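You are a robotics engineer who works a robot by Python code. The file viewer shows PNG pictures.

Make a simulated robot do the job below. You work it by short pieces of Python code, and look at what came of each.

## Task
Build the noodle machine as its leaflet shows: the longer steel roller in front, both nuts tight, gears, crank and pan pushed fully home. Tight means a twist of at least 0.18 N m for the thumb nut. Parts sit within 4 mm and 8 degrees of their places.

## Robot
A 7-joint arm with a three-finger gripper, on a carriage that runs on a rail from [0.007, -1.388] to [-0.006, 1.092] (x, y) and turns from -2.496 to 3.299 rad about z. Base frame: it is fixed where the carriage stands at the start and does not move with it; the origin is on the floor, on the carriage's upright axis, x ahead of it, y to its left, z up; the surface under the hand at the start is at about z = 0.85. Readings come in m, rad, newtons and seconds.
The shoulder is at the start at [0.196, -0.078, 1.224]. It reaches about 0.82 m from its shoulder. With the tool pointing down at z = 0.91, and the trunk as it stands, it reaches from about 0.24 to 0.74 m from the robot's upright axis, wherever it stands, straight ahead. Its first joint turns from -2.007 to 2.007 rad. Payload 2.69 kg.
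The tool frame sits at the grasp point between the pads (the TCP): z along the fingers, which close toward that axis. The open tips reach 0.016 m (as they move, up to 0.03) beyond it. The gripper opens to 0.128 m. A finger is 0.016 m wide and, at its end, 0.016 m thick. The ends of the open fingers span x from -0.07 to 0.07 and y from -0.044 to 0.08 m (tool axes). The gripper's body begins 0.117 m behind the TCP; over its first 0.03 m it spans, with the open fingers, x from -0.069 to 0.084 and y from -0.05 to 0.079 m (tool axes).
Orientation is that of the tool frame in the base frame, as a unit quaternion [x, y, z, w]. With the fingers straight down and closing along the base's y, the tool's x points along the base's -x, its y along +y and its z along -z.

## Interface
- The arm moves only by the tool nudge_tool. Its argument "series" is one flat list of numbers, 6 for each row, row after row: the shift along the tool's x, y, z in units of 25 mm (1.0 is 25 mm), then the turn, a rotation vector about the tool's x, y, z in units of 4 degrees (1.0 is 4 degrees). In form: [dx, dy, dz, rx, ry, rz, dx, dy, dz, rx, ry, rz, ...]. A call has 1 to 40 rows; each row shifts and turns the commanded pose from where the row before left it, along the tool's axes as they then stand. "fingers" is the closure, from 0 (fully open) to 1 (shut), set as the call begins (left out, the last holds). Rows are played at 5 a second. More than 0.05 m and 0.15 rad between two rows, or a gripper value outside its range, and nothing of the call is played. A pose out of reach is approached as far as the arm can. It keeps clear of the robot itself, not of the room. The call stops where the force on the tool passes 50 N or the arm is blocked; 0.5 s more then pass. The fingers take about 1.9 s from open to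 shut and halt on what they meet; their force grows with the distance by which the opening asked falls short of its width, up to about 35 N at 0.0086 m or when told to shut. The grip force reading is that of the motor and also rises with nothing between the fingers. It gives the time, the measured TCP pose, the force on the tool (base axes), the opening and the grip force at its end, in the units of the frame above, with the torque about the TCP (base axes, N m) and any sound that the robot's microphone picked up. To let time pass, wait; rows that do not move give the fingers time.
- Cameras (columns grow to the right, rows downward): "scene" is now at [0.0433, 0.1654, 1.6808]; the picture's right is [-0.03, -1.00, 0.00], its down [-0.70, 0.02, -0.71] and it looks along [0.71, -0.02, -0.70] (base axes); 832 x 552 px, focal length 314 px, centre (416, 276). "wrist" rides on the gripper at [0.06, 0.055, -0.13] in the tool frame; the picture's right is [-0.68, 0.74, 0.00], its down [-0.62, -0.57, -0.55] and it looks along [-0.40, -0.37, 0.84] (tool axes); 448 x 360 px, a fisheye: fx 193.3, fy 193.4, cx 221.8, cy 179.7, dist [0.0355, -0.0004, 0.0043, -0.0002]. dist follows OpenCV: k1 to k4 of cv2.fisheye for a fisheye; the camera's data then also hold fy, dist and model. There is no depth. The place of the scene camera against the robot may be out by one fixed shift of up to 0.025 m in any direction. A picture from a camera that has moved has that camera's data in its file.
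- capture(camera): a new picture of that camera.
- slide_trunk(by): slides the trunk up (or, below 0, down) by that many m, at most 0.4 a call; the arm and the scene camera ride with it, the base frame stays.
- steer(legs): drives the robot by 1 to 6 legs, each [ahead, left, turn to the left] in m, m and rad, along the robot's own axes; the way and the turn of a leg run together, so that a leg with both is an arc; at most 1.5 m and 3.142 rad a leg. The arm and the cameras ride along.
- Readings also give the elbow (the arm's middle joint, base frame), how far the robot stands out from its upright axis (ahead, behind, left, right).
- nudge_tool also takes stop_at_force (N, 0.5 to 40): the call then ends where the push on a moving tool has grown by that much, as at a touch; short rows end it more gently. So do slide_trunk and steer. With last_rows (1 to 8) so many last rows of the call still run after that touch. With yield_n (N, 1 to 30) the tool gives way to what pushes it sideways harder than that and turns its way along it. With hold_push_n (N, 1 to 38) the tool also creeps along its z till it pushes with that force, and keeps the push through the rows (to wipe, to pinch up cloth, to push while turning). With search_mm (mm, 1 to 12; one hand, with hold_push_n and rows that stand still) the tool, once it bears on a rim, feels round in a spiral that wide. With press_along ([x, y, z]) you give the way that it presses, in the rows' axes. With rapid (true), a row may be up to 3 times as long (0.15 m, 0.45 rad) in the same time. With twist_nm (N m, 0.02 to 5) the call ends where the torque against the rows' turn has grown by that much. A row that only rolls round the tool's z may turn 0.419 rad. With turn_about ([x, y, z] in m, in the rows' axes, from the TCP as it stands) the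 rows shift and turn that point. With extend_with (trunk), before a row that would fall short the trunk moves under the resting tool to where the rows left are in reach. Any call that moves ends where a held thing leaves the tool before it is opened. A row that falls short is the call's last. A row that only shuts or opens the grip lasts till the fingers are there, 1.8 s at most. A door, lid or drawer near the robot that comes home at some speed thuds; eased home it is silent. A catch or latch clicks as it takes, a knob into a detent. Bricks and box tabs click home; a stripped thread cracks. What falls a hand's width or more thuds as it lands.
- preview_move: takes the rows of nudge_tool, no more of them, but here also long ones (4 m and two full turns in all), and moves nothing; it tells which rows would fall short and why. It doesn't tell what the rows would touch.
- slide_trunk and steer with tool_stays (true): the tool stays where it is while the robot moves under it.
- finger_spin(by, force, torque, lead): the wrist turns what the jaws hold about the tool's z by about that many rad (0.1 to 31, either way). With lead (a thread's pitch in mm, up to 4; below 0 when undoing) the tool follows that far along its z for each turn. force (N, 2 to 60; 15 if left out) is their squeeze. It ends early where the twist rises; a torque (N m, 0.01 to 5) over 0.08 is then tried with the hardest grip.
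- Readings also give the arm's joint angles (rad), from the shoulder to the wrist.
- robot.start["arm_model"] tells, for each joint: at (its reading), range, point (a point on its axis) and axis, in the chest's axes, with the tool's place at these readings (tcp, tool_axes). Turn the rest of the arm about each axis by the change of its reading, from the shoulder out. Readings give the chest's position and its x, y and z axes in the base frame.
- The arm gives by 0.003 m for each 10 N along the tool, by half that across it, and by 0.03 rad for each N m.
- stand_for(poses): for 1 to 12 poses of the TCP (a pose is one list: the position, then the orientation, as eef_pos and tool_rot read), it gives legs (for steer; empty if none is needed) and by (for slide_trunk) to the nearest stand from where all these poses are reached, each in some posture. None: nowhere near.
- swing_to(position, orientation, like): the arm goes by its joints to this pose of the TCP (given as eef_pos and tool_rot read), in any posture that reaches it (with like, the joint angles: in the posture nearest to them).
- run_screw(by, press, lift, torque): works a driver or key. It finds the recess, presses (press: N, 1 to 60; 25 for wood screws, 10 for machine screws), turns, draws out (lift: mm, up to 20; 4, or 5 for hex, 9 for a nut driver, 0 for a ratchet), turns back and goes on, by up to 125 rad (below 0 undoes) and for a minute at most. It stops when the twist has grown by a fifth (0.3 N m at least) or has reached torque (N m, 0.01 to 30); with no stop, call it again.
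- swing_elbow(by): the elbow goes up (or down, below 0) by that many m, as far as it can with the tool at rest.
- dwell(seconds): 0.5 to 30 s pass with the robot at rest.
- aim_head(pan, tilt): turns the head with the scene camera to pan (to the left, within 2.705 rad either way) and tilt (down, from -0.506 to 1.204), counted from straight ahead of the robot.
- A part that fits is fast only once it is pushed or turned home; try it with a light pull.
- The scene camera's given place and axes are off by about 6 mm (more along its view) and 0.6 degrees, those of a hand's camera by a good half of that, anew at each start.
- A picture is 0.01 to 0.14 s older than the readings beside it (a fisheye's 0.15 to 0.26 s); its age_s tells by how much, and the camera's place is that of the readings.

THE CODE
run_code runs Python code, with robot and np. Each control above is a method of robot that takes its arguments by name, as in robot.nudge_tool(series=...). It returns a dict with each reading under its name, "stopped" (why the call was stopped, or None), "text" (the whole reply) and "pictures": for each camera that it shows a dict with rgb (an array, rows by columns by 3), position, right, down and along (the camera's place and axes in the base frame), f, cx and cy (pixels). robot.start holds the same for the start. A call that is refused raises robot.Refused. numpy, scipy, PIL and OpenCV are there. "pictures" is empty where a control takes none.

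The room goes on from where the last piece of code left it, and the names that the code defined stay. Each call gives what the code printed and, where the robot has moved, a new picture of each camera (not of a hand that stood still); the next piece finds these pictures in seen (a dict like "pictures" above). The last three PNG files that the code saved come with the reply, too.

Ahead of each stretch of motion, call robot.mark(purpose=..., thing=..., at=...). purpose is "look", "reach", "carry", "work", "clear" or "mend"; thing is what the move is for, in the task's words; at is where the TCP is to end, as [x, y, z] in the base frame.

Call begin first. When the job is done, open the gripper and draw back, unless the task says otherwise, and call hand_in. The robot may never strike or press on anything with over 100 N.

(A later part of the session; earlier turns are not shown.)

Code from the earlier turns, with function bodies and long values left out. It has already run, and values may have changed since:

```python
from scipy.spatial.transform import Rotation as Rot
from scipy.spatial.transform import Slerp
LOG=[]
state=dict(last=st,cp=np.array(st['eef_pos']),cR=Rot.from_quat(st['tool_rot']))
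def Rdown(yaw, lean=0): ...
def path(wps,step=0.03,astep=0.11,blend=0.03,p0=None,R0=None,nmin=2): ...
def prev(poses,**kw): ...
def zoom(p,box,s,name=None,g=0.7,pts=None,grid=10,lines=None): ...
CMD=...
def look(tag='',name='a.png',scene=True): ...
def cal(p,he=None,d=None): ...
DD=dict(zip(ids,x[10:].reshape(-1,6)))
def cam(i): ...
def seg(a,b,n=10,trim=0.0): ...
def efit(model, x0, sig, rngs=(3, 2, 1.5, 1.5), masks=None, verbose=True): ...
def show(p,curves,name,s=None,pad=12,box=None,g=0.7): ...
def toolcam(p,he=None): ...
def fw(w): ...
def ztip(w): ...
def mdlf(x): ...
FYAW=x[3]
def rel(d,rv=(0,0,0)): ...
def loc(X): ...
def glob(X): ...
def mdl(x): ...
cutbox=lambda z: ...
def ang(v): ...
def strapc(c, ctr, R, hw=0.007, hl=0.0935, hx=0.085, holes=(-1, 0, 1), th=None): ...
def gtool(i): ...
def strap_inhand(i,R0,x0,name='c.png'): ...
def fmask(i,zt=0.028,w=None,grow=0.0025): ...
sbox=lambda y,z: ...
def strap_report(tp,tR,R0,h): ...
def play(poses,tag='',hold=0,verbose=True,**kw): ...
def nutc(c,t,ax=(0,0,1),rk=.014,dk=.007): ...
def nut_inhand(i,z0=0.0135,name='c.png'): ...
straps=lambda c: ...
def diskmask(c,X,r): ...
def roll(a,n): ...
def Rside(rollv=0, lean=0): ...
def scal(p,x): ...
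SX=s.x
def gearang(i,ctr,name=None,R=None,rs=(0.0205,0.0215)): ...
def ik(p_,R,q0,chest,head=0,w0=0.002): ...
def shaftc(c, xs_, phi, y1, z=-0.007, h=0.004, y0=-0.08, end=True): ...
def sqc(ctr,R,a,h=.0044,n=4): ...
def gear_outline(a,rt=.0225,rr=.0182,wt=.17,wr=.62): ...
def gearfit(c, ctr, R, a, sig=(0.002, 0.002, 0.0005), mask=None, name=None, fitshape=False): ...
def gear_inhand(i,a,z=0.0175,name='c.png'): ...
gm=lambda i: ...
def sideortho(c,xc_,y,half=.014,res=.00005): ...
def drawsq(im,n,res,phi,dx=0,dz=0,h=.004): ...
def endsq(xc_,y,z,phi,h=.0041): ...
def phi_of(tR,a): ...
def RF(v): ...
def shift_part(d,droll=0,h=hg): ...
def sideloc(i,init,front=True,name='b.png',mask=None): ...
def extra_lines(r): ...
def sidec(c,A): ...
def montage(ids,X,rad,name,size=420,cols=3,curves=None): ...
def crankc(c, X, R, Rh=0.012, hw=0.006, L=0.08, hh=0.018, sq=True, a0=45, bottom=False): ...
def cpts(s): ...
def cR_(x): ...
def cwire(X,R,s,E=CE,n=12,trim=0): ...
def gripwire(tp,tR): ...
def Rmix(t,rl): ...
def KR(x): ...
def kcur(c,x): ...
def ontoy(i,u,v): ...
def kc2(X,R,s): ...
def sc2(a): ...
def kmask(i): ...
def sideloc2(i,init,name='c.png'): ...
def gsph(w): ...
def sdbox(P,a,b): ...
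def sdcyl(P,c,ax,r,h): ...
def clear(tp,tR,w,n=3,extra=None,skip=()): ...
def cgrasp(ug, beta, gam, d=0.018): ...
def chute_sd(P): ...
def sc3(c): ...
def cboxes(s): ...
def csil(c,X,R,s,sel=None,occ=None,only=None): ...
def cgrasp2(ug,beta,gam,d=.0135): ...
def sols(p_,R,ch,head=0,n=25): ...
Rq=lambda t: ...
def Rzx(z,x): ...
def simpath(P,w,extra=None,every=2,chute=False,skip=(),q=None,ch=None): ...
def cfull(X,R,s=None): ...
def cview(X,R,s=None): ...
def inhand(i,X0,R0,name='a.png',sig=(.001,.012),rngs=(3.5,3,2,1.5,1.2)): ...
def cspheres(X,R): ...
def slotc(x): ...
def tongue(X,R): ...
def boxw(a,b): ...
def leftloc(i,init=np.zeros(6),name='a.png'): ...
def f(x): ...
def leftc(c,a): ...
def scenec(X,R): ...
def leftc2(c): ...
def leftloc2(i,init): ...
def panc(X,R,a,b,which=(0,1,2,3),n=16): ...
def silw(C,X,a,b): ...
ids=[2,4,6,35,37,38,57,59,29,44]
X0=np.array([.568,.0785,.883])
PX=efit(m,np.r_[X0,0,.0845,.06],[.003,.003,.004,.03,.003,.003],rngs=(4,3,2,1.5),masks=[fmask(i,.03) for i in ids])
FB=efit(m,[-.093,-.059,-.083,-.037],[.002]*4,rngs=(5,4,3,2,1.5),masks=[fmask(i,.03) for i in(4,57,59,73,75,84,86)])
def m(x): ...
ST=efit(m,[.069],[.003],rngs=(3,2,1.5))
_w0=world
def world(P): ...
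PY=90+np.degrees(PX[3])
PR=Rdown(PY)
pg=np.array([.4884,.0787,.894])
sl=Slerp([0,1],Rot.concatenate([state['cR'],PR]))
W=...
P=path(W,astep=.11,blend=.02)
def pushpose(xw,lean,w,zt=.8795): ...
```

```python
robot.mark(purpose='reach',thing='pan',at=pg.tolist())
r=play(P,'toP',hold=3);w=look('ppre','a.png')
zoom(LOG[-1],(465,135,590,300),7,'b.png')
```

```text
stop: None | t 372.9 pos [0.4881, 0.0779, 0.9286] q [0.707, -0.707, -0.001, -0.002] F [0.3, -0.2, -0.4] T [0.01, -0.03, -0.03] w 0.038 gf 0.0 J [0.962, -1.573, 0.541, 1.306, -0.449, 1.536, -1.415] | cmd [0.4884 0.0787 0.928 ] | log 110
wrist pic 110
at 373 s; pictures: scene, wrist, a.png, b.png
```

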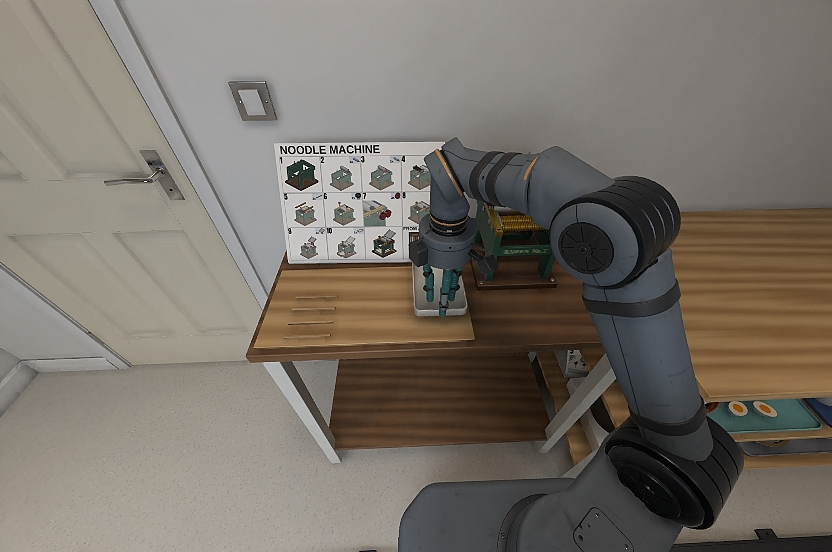

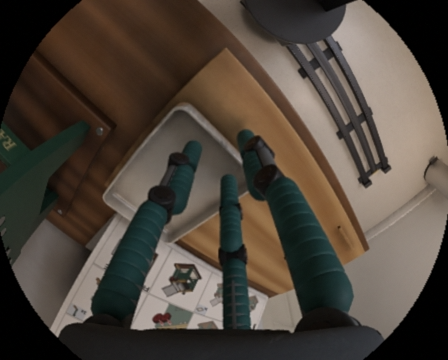

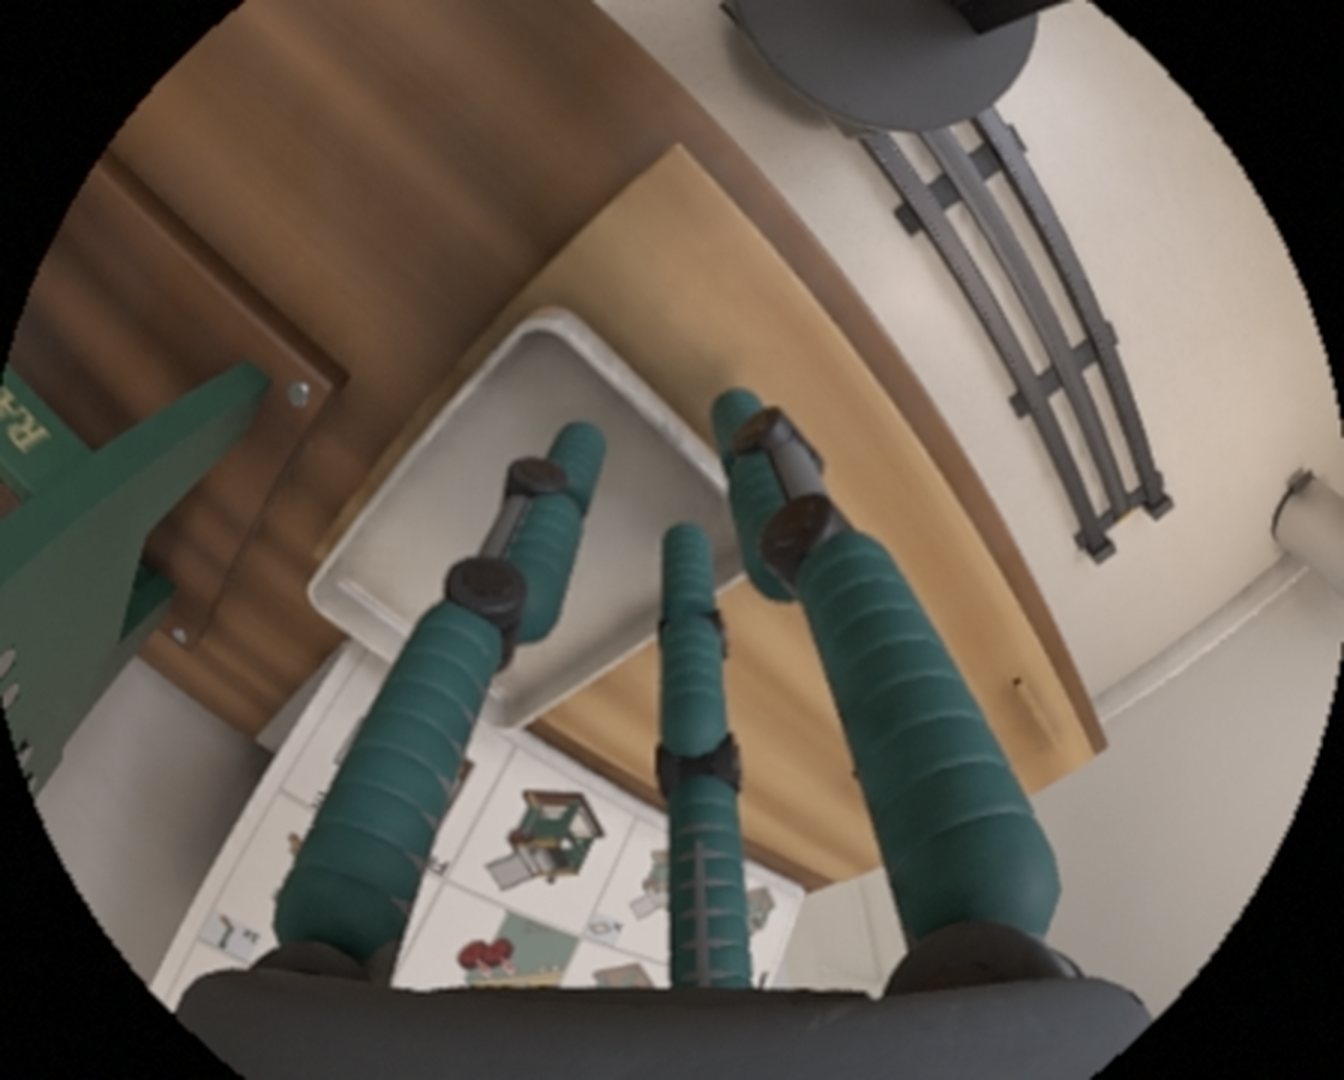

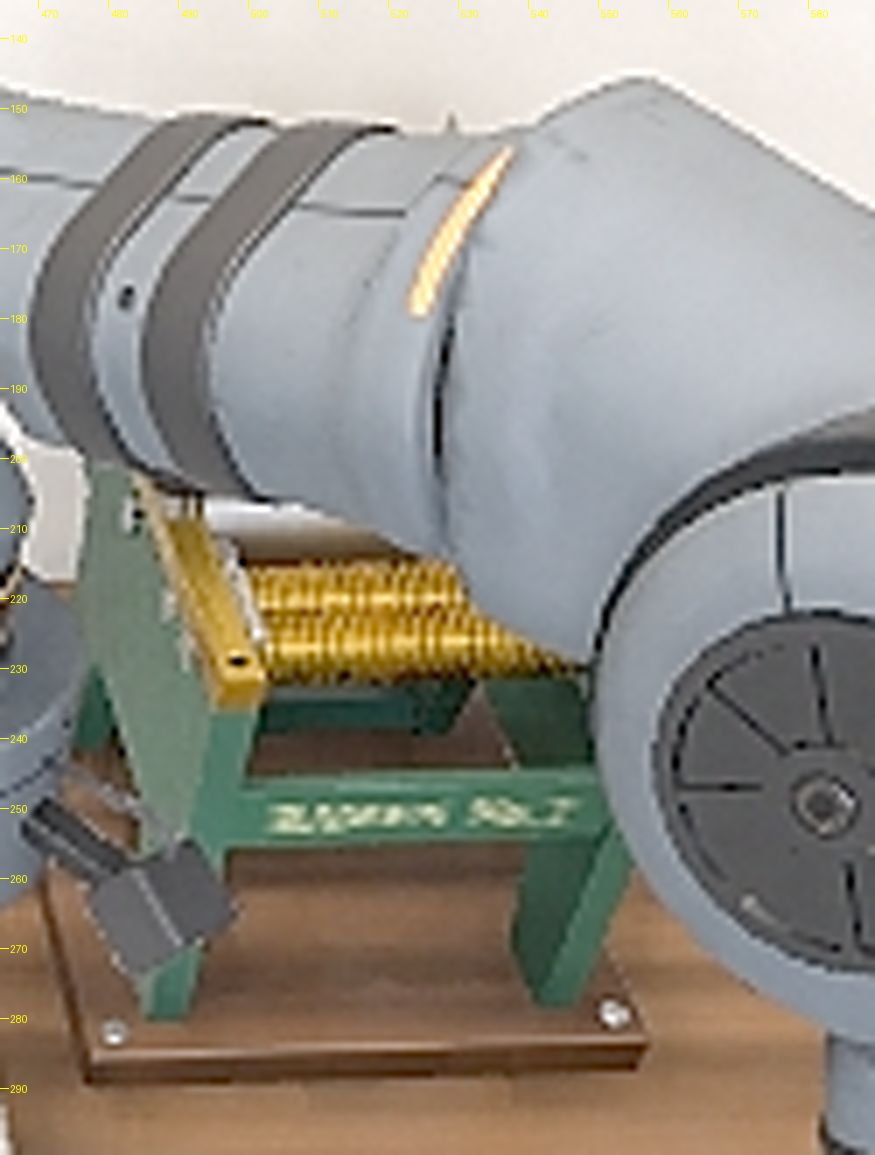

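```python
PA,PB=.0849,.06
def panv(X,R):
    return panc(X,R,PA,PB,(1,2,3),n=22)+[np.asarray(X)+R.apply(seg((-PA+.0033,-PB+.016,0),(-PA+.0033,.02,0),16))]
def m(x): return [(cam(110),panv([x[0],x[1],.885],Rot.from_euler('z',x[2])))]
x=efit(m,[.5684,.079,.004],[.002,.002,.02],masks=[fmask(110,.03)]);show(*m(x)[0],'a.png',g=1)
tp,tR=gtool(110);print(tp-state['cp'],np.degrees((tR*PR.inv()).as_rotvec()))
wallc=np.array([x[0],x[1],.885])+Rot.from_euler('z',x[2]).apply([-PA+.0015,0,0]);print(wallc,wallc+[.0032,0,0]-tp)
```

```text
fit [0.56722, 0.07798, 0.00175] sd [0.00013, 8e-05, 0.00181] med px 0.18 n 58
[ 0.0009 -0.0005 -0.0014] [ 0.2434 -0.0671 -0.1371]
[0.4838 0.0778 0.885 ] [-0.0023 -0.0004 -0.0416]
at 373 s; pictures: a.png
```

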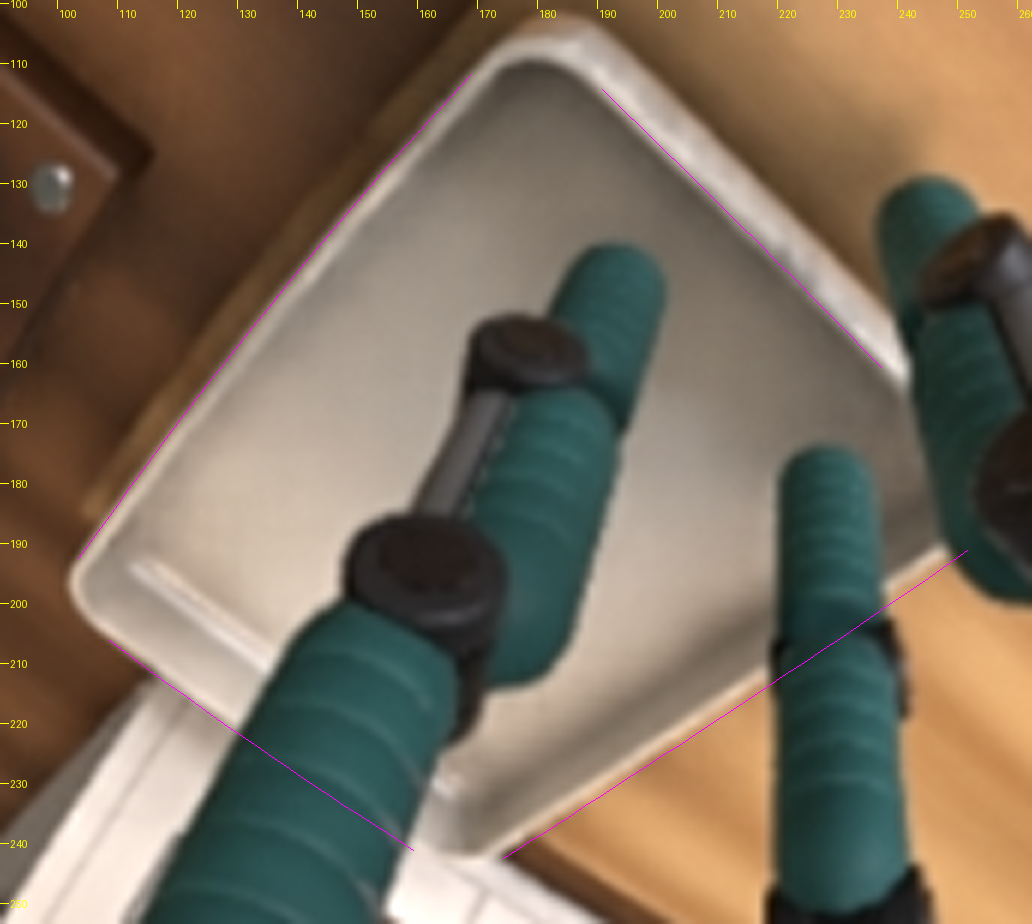

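```python
def m(x): return [(cam(110),panv(x[:3],Rot.from_rotvec(x[3:])))]
x=efit(m,[.5684,.079,.884,0,0,.004],[.002,.002,.002,.005,.005,.02],masks=[fmask(110,.03)]);show(*m(x)[0],'b.png',g=1)
wallc=x[:3]+Rot.from_rotvec(x[3:]).apply([-PA+.0015,0,0]);d=wallc+[.0034,0,.0095]-tp;print(d)
assert np.abs(d-[0,0,-.034]).max()<.004
r=play(path([rel(d)],step=.01),'pdown',fingers=fw(0.024),stop_at_force=6)
if not r['stopped']:
    r=play([],'pgrip',hold=5,fingers=1.0);w=look('pgrip','a.png',scene=False);print(r['text'])
```

```text
fit [0.56806, 0.07799, 0.88306, -0.00438, -0.00259, 0.00286] sd [0.00022, 8e-05, 0.00036, 0.00415, 0.00351, 0.00184] med px 0.10 n 59
[-0.0013 -0.0005 -0.0343]
stop: None | t 374.8 pos [0.4874, 0.0771, 0.8938] q [0.71, -0.704, 0.0, -0.001] F [0.2, -0.4, 0.0] T [0.01, -0.01, -0.01] w 0.0242 gf 0.2 J [1.016, -1.627, 0.592, 1.363, -0.396, 1.4, -1.372] | cmd [0.4871 0.0782 0.8937] | log 112
stop: None | t 376.6 pos [0.4874, 0.0771, 0.8935] q [0.71, -0.704, -0.001, -0.001] F [-0.7, -0.3, 0.0] T [-0.03, 0.07, -0.02] w 0.0092 gf 34.8 J [1.014, -1.623, 0.593, 1.361, -0.396, 1.403, -1.374] | cmd [0.4871 0.0782 0.8937] | log 112
wrist pic 112
time: 376.6
eef_pos: [0.4874, 0.0771, 0.8935]
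tool_rot: [0.71, -0.704, -0.001, -0.001]
ft_force: [-0.7, -0.3, 0.0]
mean force: [0.13, -0.15, -0.07]
torque: [-0.03, 0.07, -0.02]
gripper_width: 0.0092
finger_force: 34.8
joint angles: [1.014, -1.623, 0.593, 1.361, -0.396, 1.403, -1.374]
elbow: [0.2961, -0.0549, 1.2254]
joints allow a turn about the tool's z of: [4.538, -1.571]
trunk travel left (down, up): [-0.626, 0.364]
robot x, y, heading: [-0.0034, -0.0249, -0.004]
stands out: [0.537, 0.219, 1.331, 1.571]
chest position: [-0.0007, -0.0277, 1.0086]
chest axes: [[1.0, -0.0039, -0.0001], [0.0039, 1.0, 0.0], [0.0001, 0.0, 1.0]]
head pan, tilt: [-0.031, 0.782]
at 377 s; pictures: scene, wrist, b.png, a.png
```

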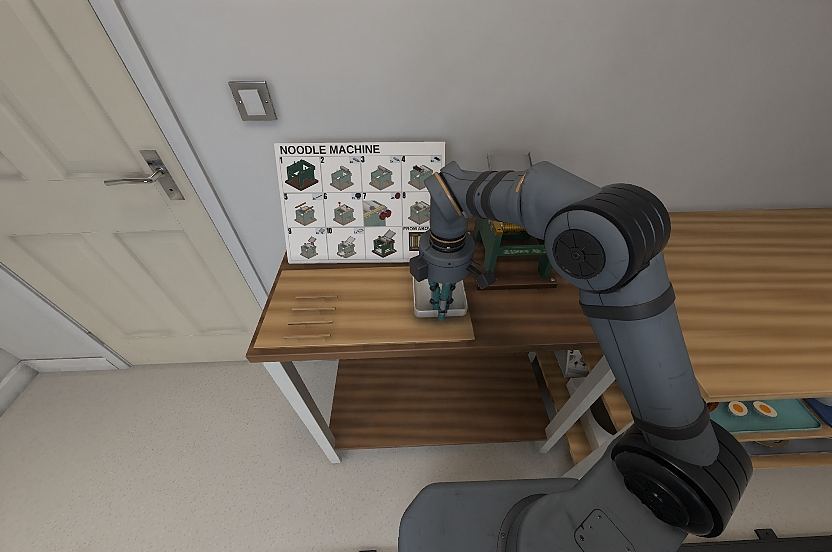

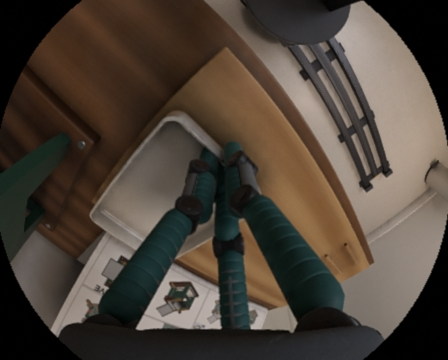

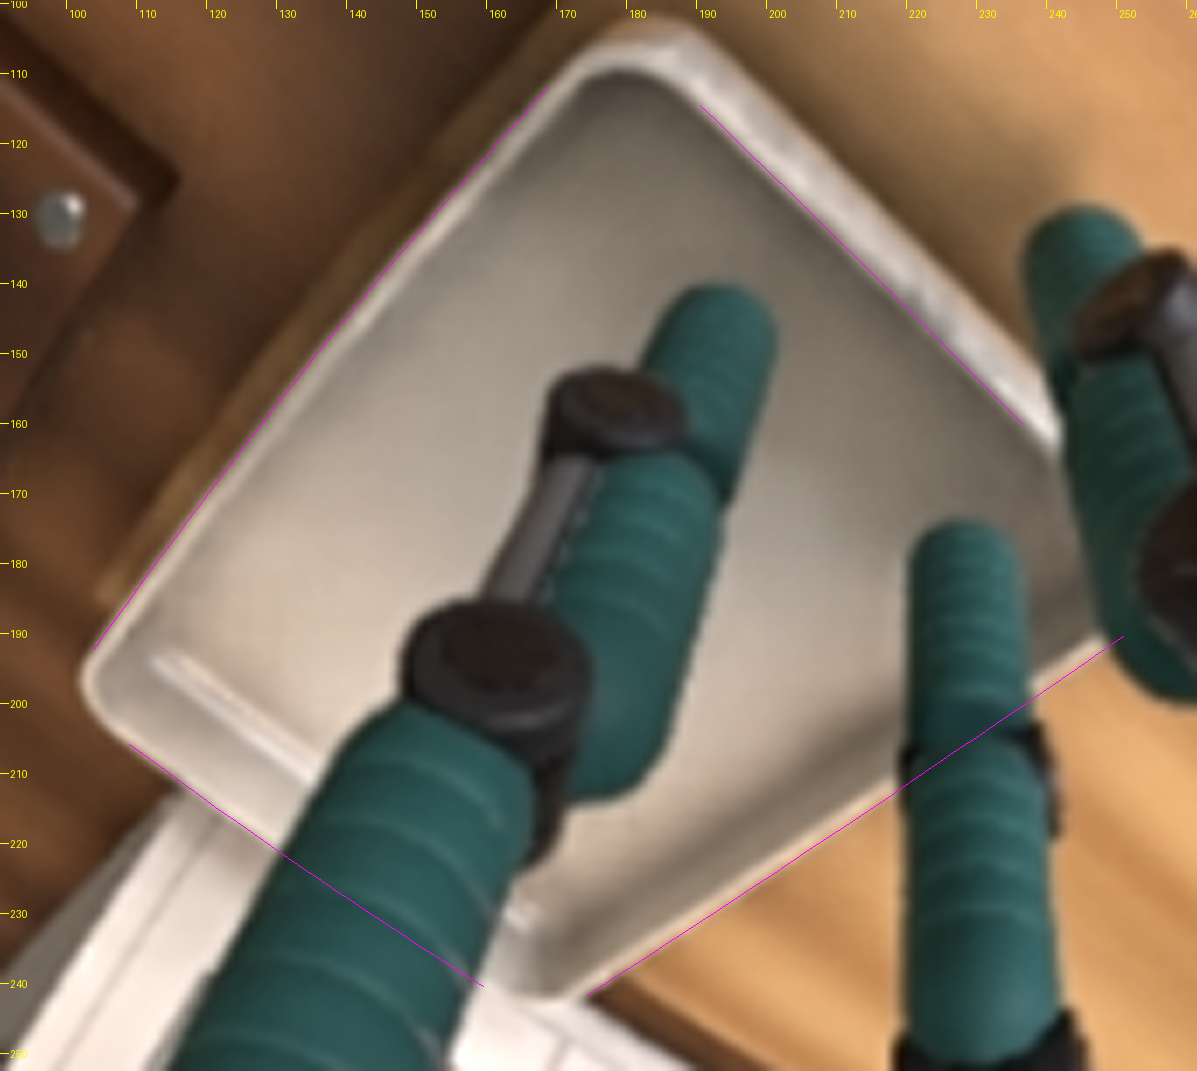

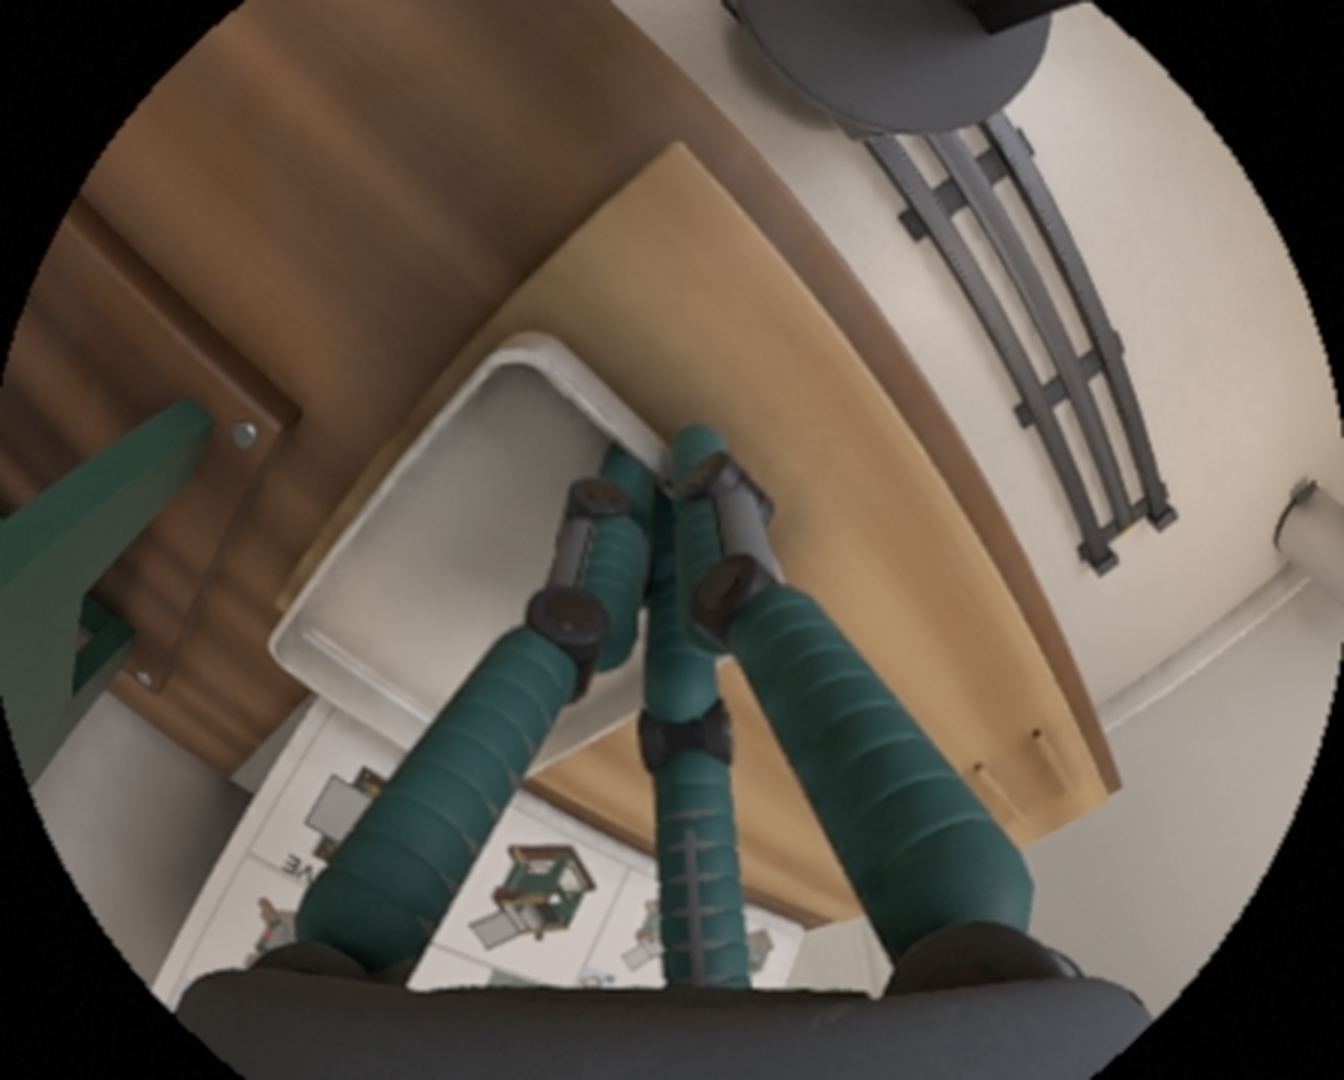

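```python
def paninhand(i,X0,R0,name='b.png',sig=(.001,.012)):
    c=toolcam(i);piv=np.array([0,.003,.018])
    def g(x): return Rot.from_rotvec(x[3:]).apply(X0-piv)+piv+x[:3],Rot.from_rotvec(x[3:])*R0
    x=efit(lambda x:[(c,panv(*g(x)))],np.zeros(6),[sig[0]]*3+[sig[1]]*3,rngs=(4,3,2,1.5,1.2),masks=[fmask(i,.027)]);show(c,panv(*g(x)),name,g=1);return g(x)
QX,QR=paninhand(112,np.array([0,-.0802,.0095]),PR.inv()*Rot.from_euler('z',PX[3]))
print(QX)
pp=np.array([[a,b,z] for z in(-.002,-.024) for a in np.linspace(-PA+.002,PA-.002,35) for b in np.linspace(-PB+.002,PB-.002,25) if abs(a)>PA-.003 or abs(b)>PB-.003]);EXP=np.c_[QX+QR.apply(pp),np.full(len(pp),.002)]
W=[([.483,.078,.921],PR),([.398,.055,.926],PR),([.39,-.06,.923],PR),([.404,-.1192,.918],PR)]
P=path(W,step=.028,blend=.03);simpath(P,.009,extra=EXP,every=1);r=prev(P)
```

```text
fit [-0.00025, 0.0009, 0.00015, 0.00712, 0.01384, 0.00509] sd [0.00015, 0.0004, 0.00088, 0.00423, 0.00785, 0.00161] med px 0.11 n 46
[ 0.0001 -0.0792  0.0091]
0 [0.4858 0.0781 0.9025] [ 1.   -1.61  0.57  1.35 -0.41  1.44 -1.38]  [('board', 8.0, 'b'), ('table', 16.0, 'b')] 
1 [0.4807 0.0773 0.9172] [ 0.99 -1.6   0.54  1.35 -0.43  1.49 -1.39]  [('board', 22.8, 'b'), ('leaflet', 29.3, 'b')] 
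2 [0.4584 0.0713 0.9224] [ 1.04 -1.68  0.49  1.42 -0.42  1.46 -1.37]  [('board', 28.0, 'b'), ('table', 36.0, 'b')] 
3 [0.4328 0.0644 0.924 ] [ 1.11 -1.76  0.43  1.51 -0.41  1.42 -1.33]  [('board', 29.5, 'b'), ('base', 33.3, 'b')] 
4 [0.4103 0.0549 0.9252] [ 1.16 -1.83  0.38  1.59 -0.39  1.39 -1.3 ]  [('base', 28.6, 'b'), ('board', 30.8, 'b')] 
5 [0.3981 0.037  0.9254] [ 1.22 -1.86  0.34  1.65 -0.38  1.36 -1.32]  [('base', 25.9, 'b'), ('plateL', 28.3, 'b')] 
6 [0.395  0.0116 0.9249] [ 1.27 -1.85  0.31  1.7  -0.38  1.34 -1.37]  [('plateL', 23.2, 'b'), ('base', 26.1, 'b')] 
7 [ 0.3931 -0.0149  0.9242] [ 1.32 -1.83  0.28  1.74 -0.37  1.32 -1.44]  [('plateL', 25.0, 'b'), ('base', 25.9, 'b')] 
8 [ 0.3916 -0.0414  0.9234] [ 1.37 -1.81  0.26  1.78 -0.36  1.3  -1.5 ]  [('base', 25.7, 'b'), ('plateL', 26.5, 'b')] 
9 [ 0.393  -0.0676  0.9221] [ 1.41 -1.77  0.26  1.79 -0.36  1.29 -1.58]  [('base', 23.5, 'b'), ('plateL', 25.1, 'b')] 
10 [ 0.3979 -0.0934  0.9202] [ 1.44 -1.72  0.26  1.79 -0.36  1.28 -1.66]  [('base', 19.5, 'b'), ('plateL', 20.2, 'b')] 
11 [ 0.402  -0.1106  0.9187] [ 1.46 -1.68  0.27  1.78 -0.36  1.28 -1.71]  [('plateL', 16.1, 'b'), ('base', 16.9, 'b')] 
12 [ 0.404  -0.1192  0.918 ] [ 1.47 -1.66  0.28  1.78 -0.36  1.28 -1.74]  [('plateL', 15.1, 'b'), ('plateR', 15.3, 'b')] 
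every row is in reach
at 377 s; pictures: scene, wrist, b.png
```

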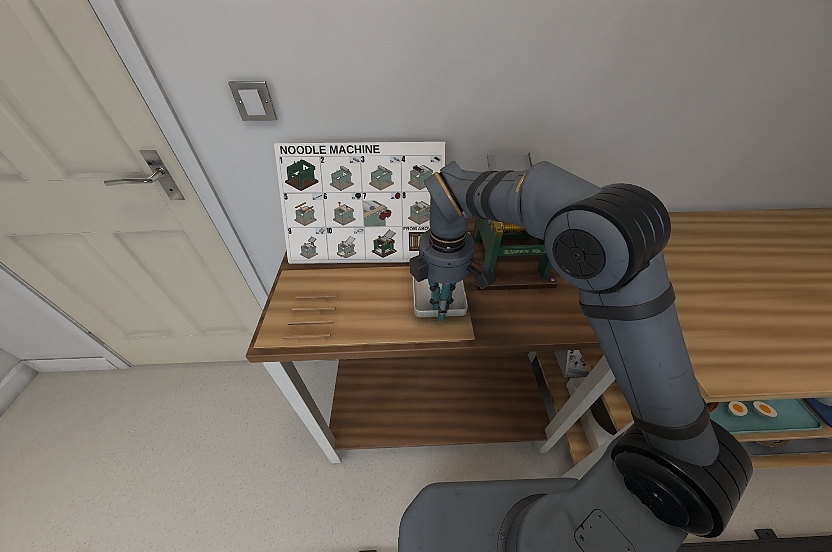

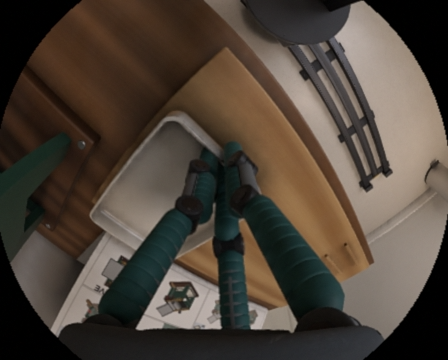

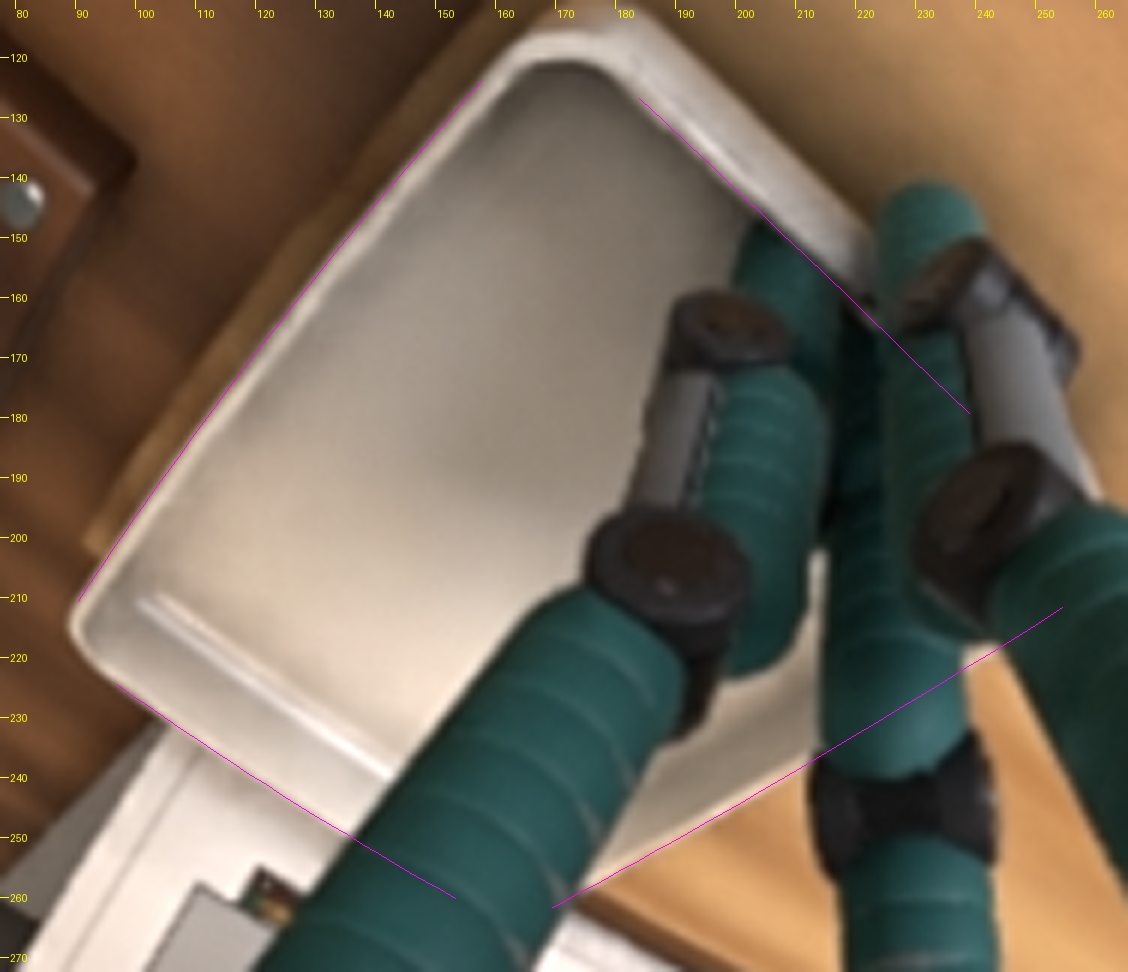

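```python
robot.mark(purpose='carry',thing='pan',at=[0.549,-0.1186,0.903])
r=play(P,'pcarry',hold=3);w=look('pst','a.png');print(r['text'])
QX,QR=paninhand(w['id'],QX,QR)
```

```text
stop: None | t 379.8 pos [0.4032, -0.1196, 0.9168] q [0.71, -0.704, -0.002, -0.001] F [-0.4, 0.0, -1.8] T [0.03, 0.16, -0.04] w 0.0092 gf 34.4 J [1.456, -1.655, 0.271, 1.796, -0.347, 1.267, -1.738] | cmd [ 0.404  -0.1192  0.918 ] | log 113
wrist pic 113
time: 379.8
eef_pos: [0.4032, -0.1196, 0.9168]
tool_rot: [0.71, -0.704, -0.002, -0.001]
ft_force: [-0.4, 0.0, -1.8]
mean force: [-0.12, 0.17, -1.38]
torque: [0.03, 0.16, -0.04]
gripper_width: 0.0092
finger_force: 34.4
joint angles: [1.456, -1.655, 0.271, 1.796, -0.347, 1.267, -1.738]
elbow: [0.1848, -0.1629, 1.2773]
joints allow a turn about the tool's z of: [4.363, -1.222]
trunk travel left (down, up): [-0.626, 0.364]
robot x, y, heading: [-0.0034, -0.0249, -0.004]
stands out: [0.454, 0.219, 1.331, 1.571]
chest position: [-0.0006, -0.0277, 1.0092]
chest axes: [[1.0, -0.0039, -0.0001], [0.0039, 1.0, 0.0], [0.0001, 0.0, 1.0]]
head pan, tilt: [-0.031, 0.782]
fit [0.00044, -0.00049, -0.00011, -0.00308, -0.0054, -0.00078] sd [0.00014, 0.00039, 0.00087, 0.00417, 0.00764, 0.00158] med px 0.08 n 46
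at 380 s; pictures: scene, wrist, a.png, b.png
```

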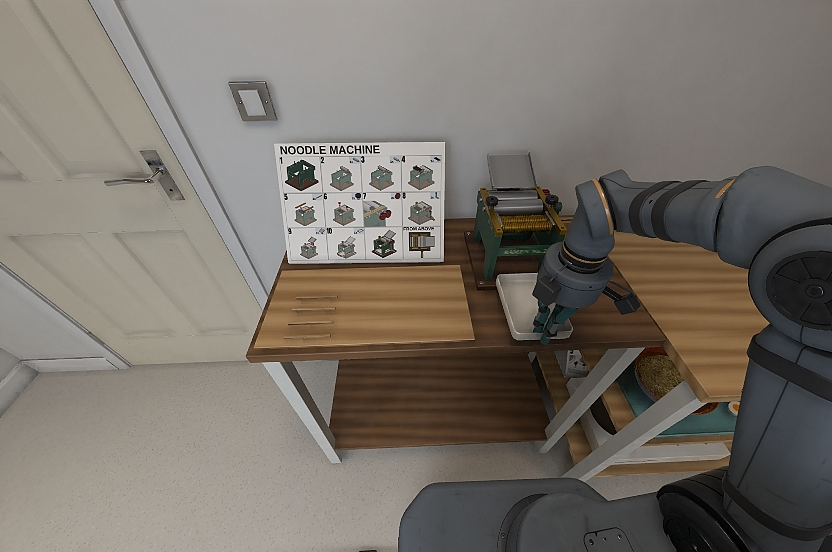

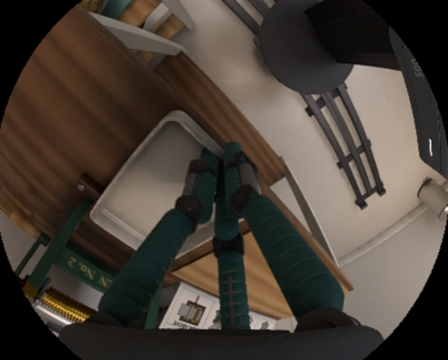

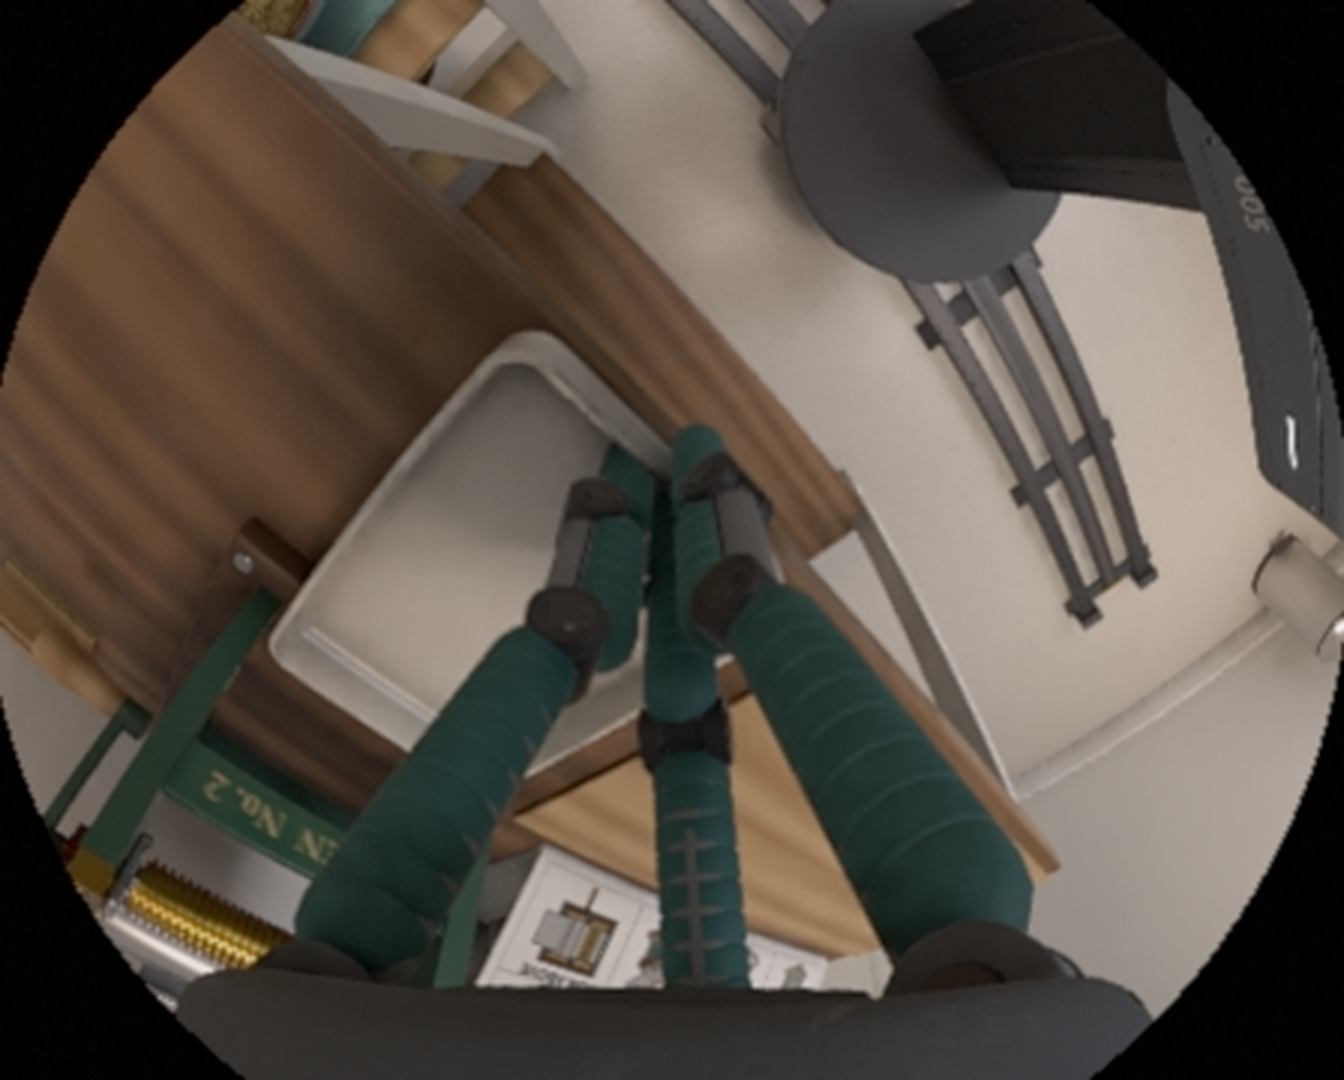

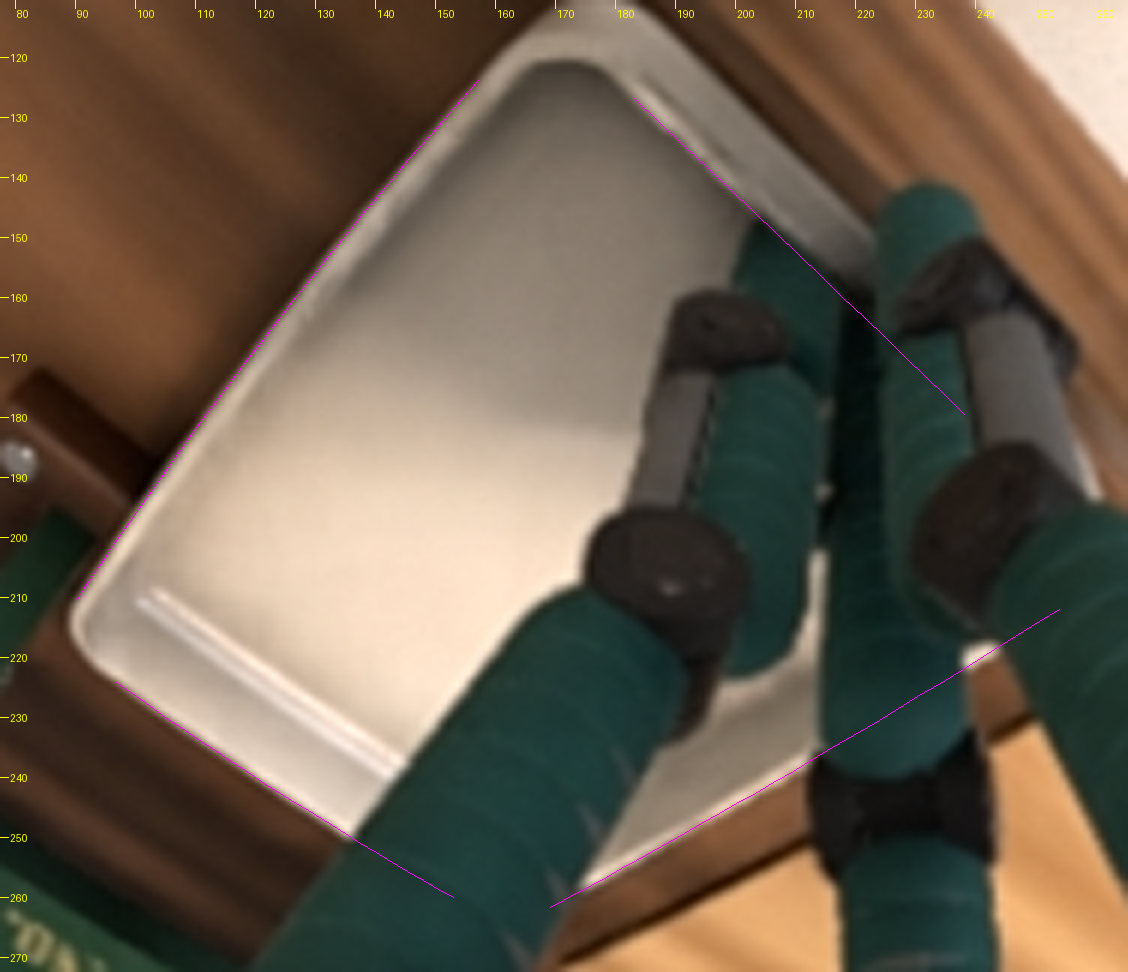

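```python
def frontc(c):
    x=-.0937
    return [glob(o) for o in [seg((x,-.0766,-.135),(x,-.0766,-.004),30),seg((x,-.0628,-.125),(x,-.0628,-.065),14),seg((x,-.076,-.14),(x,-.064,-.14),5),seg((x,.0766,-.06),(x,.0766,-.004),14),seg((FB[0],-.06,FB[1]),(FB[0],.03,FB[1]),14),seg((FB[2],-.06,FB[3]),(FB[2],.03,FB[3]),14),seg((x,-.076,0),(x,-.064,0),5)]]
def frontloc(i,init=np.zeros(6)):
    def m(x): c=cal(i,None,x);return [(c,frontc(c))]
    DD[i]=efit(m,init,[.0015]*3+[.004]*3,rngs=(3,2.5,2,1.5,1.2),masks=[fmask(i,.027)]);show(*m(DD[i])[0],'a.png',g=.55,pad=20);tp,tR=gtool(i)
    print('true-cmd',tp-CMD[i][0],np.degrees((tR*CMD[i][1].inv()).as_rotvec()));return tp,tR
def panrep(tp,tR):
    for nm,p_ in(('rear',[PA,0,0]),('front',[-PA,0,0])): print(nm,loc(tp+tR.apply(QX+QR.apply(p_))))
    print('tilt',np.degrees((tR*QR*Rot.from_euler('z',-FYAW)).as_rotvec()))
panrep(*gtool(113));tp,tR=frontloc(113);panrep(tp,tR)
c=scal(LOG[114],SX);show(c,panc(tp+tR.apply(QX),tR*QR,PA,PB)+[glob(seg((-.0937,y,-.14),(-.0937,y,0))) for y in(.0628,.0766)],'b.png',box=(465,140,590,345),s=6)
```

```text
rear [-0.1088  0.0004 -0.0986]
front [-0.2786  0.0003 -0.099 ]
tilt [-0.2736 -0.1103  0.059 ]
fit [-0.00338, 0.00058, 0.00205, 0.00631, 0.00213, -0.00016] sd [0.001, 0.00081, 0.00076, 0.00192, 0.00313, 0.00329] med px 0.19 n 71
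true-cmd [-0.0043  0.0017  0.0019] [0.5701 0.2443 0.3134]
rear [-0.1125  0.0019 -0.0967]
front [-0.2823  0.0017 -0.0967]
tilt [0.0879 0.0116 0.0496]
at 380 s; pictures: a.png, b.png
```

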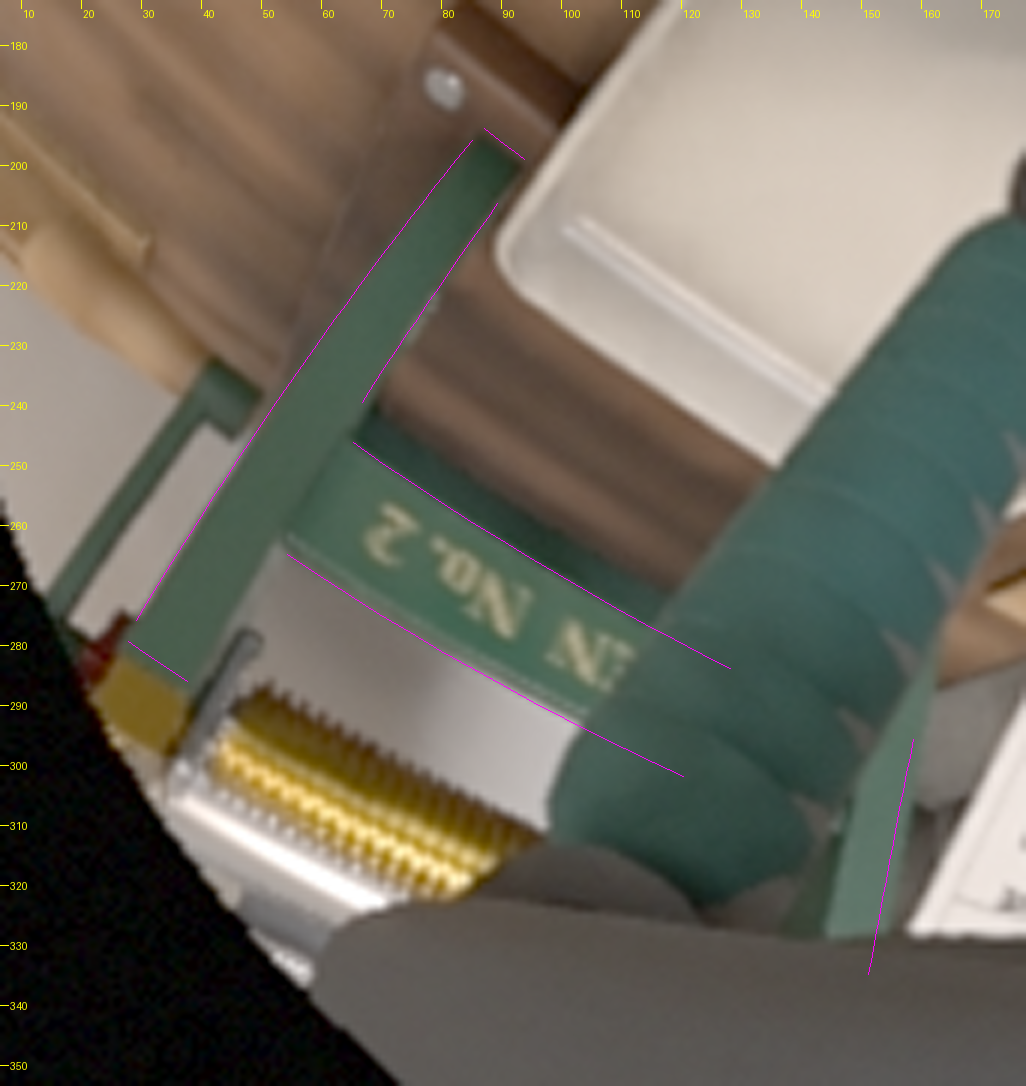

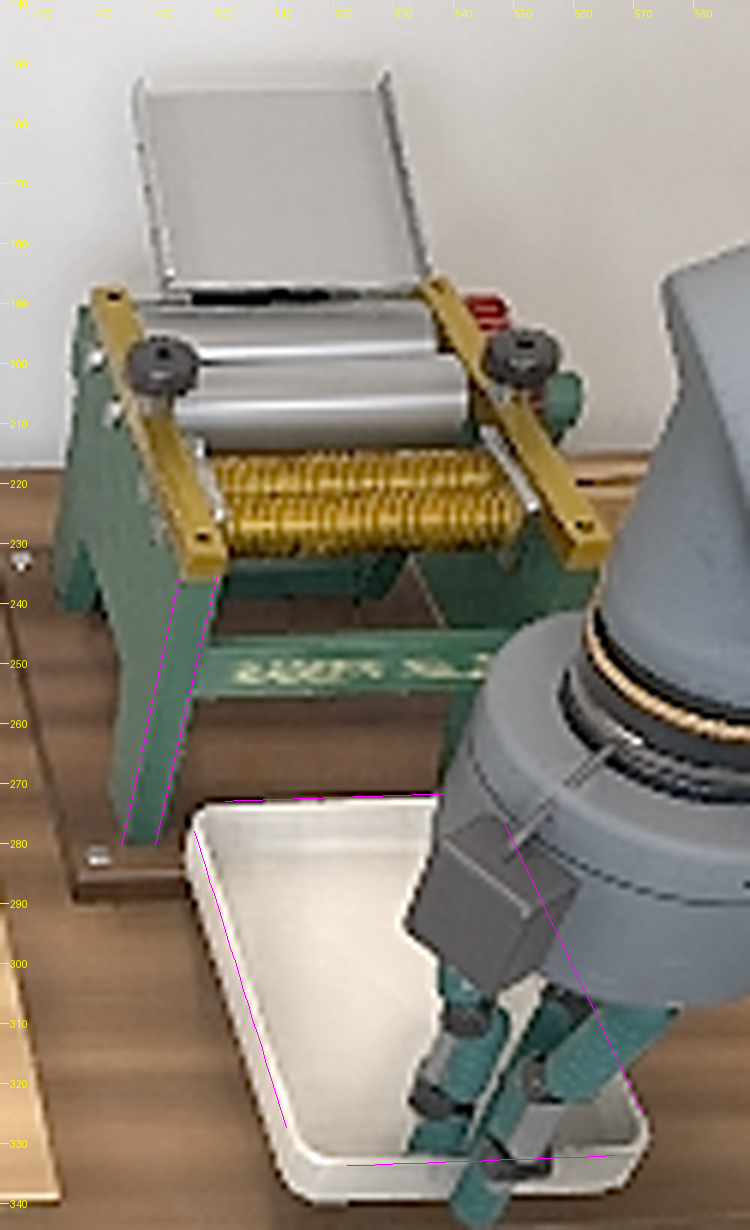

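```python
W=[([.414,-.1205,.9145],PR),([.46,-.1203,.908],PR),([.549,-.1199,.906],PR),([.55,-.1199,.9015],PR)]
P=path(W,step=.0055,blend=.003);print(len(P))
r=play(P,'pin',stop_at_force=6,hold=2);print(r['text']);w=look('pin','a.png')
```

```text
30
stop: None | t 386.9 pos [0.5495, -0.12, 0.9012] q [0.709, -0.705, 0.001, -0.004] F [1.0, 0.2, 3.6] T [0.0, 0.03, -0.02] w 0.0087 gf 35.3 J [1.122, -1.243, 0.602, 1.302, -0.419, 1.461, -1.883] | cmd [ 0.55   -0.1199  0.9015] | log 115
time: 386.9
eef_pos: [0.5495, -0.12, 0.9012]
tool_rot: [0.709, -0.705, 0.001, -0.004]
ft_force: [1.0, 0.2, 3.6]
mean force: [-0.24, -0.12, 4.03]
torque: [0.0, 0.03, -0.02]
gripper_width: 0.0087
finger_force: 35.3
joint angles: [1.122, -1.243, 0.602, 1.302, -0.419, 1.461, -1.883]
elbow: [0.3179, -0.1499, 1.2251]
joints allow a turn about the tool's z of: [5.236, -1.047]
trunk travel left (down, up): [-0.626, 0.364]
robot x, y, heading: [-0.0034, -0.0249, -0.004]
stands out: [0.6, 0.218, 1.331, 1.571]
chest position: [-0.0, -0.0282, 1.0087]
chest axes: [[1.0, -0.0039, 0.0004], [0.0039, 1.0, 0.0], [-0.0004, 0.0, 1.0]]
head pan, tilt: [-0.031, 0.782]
wrist pic 115
at 387 s; pictures: scene, wrist, a.png
```

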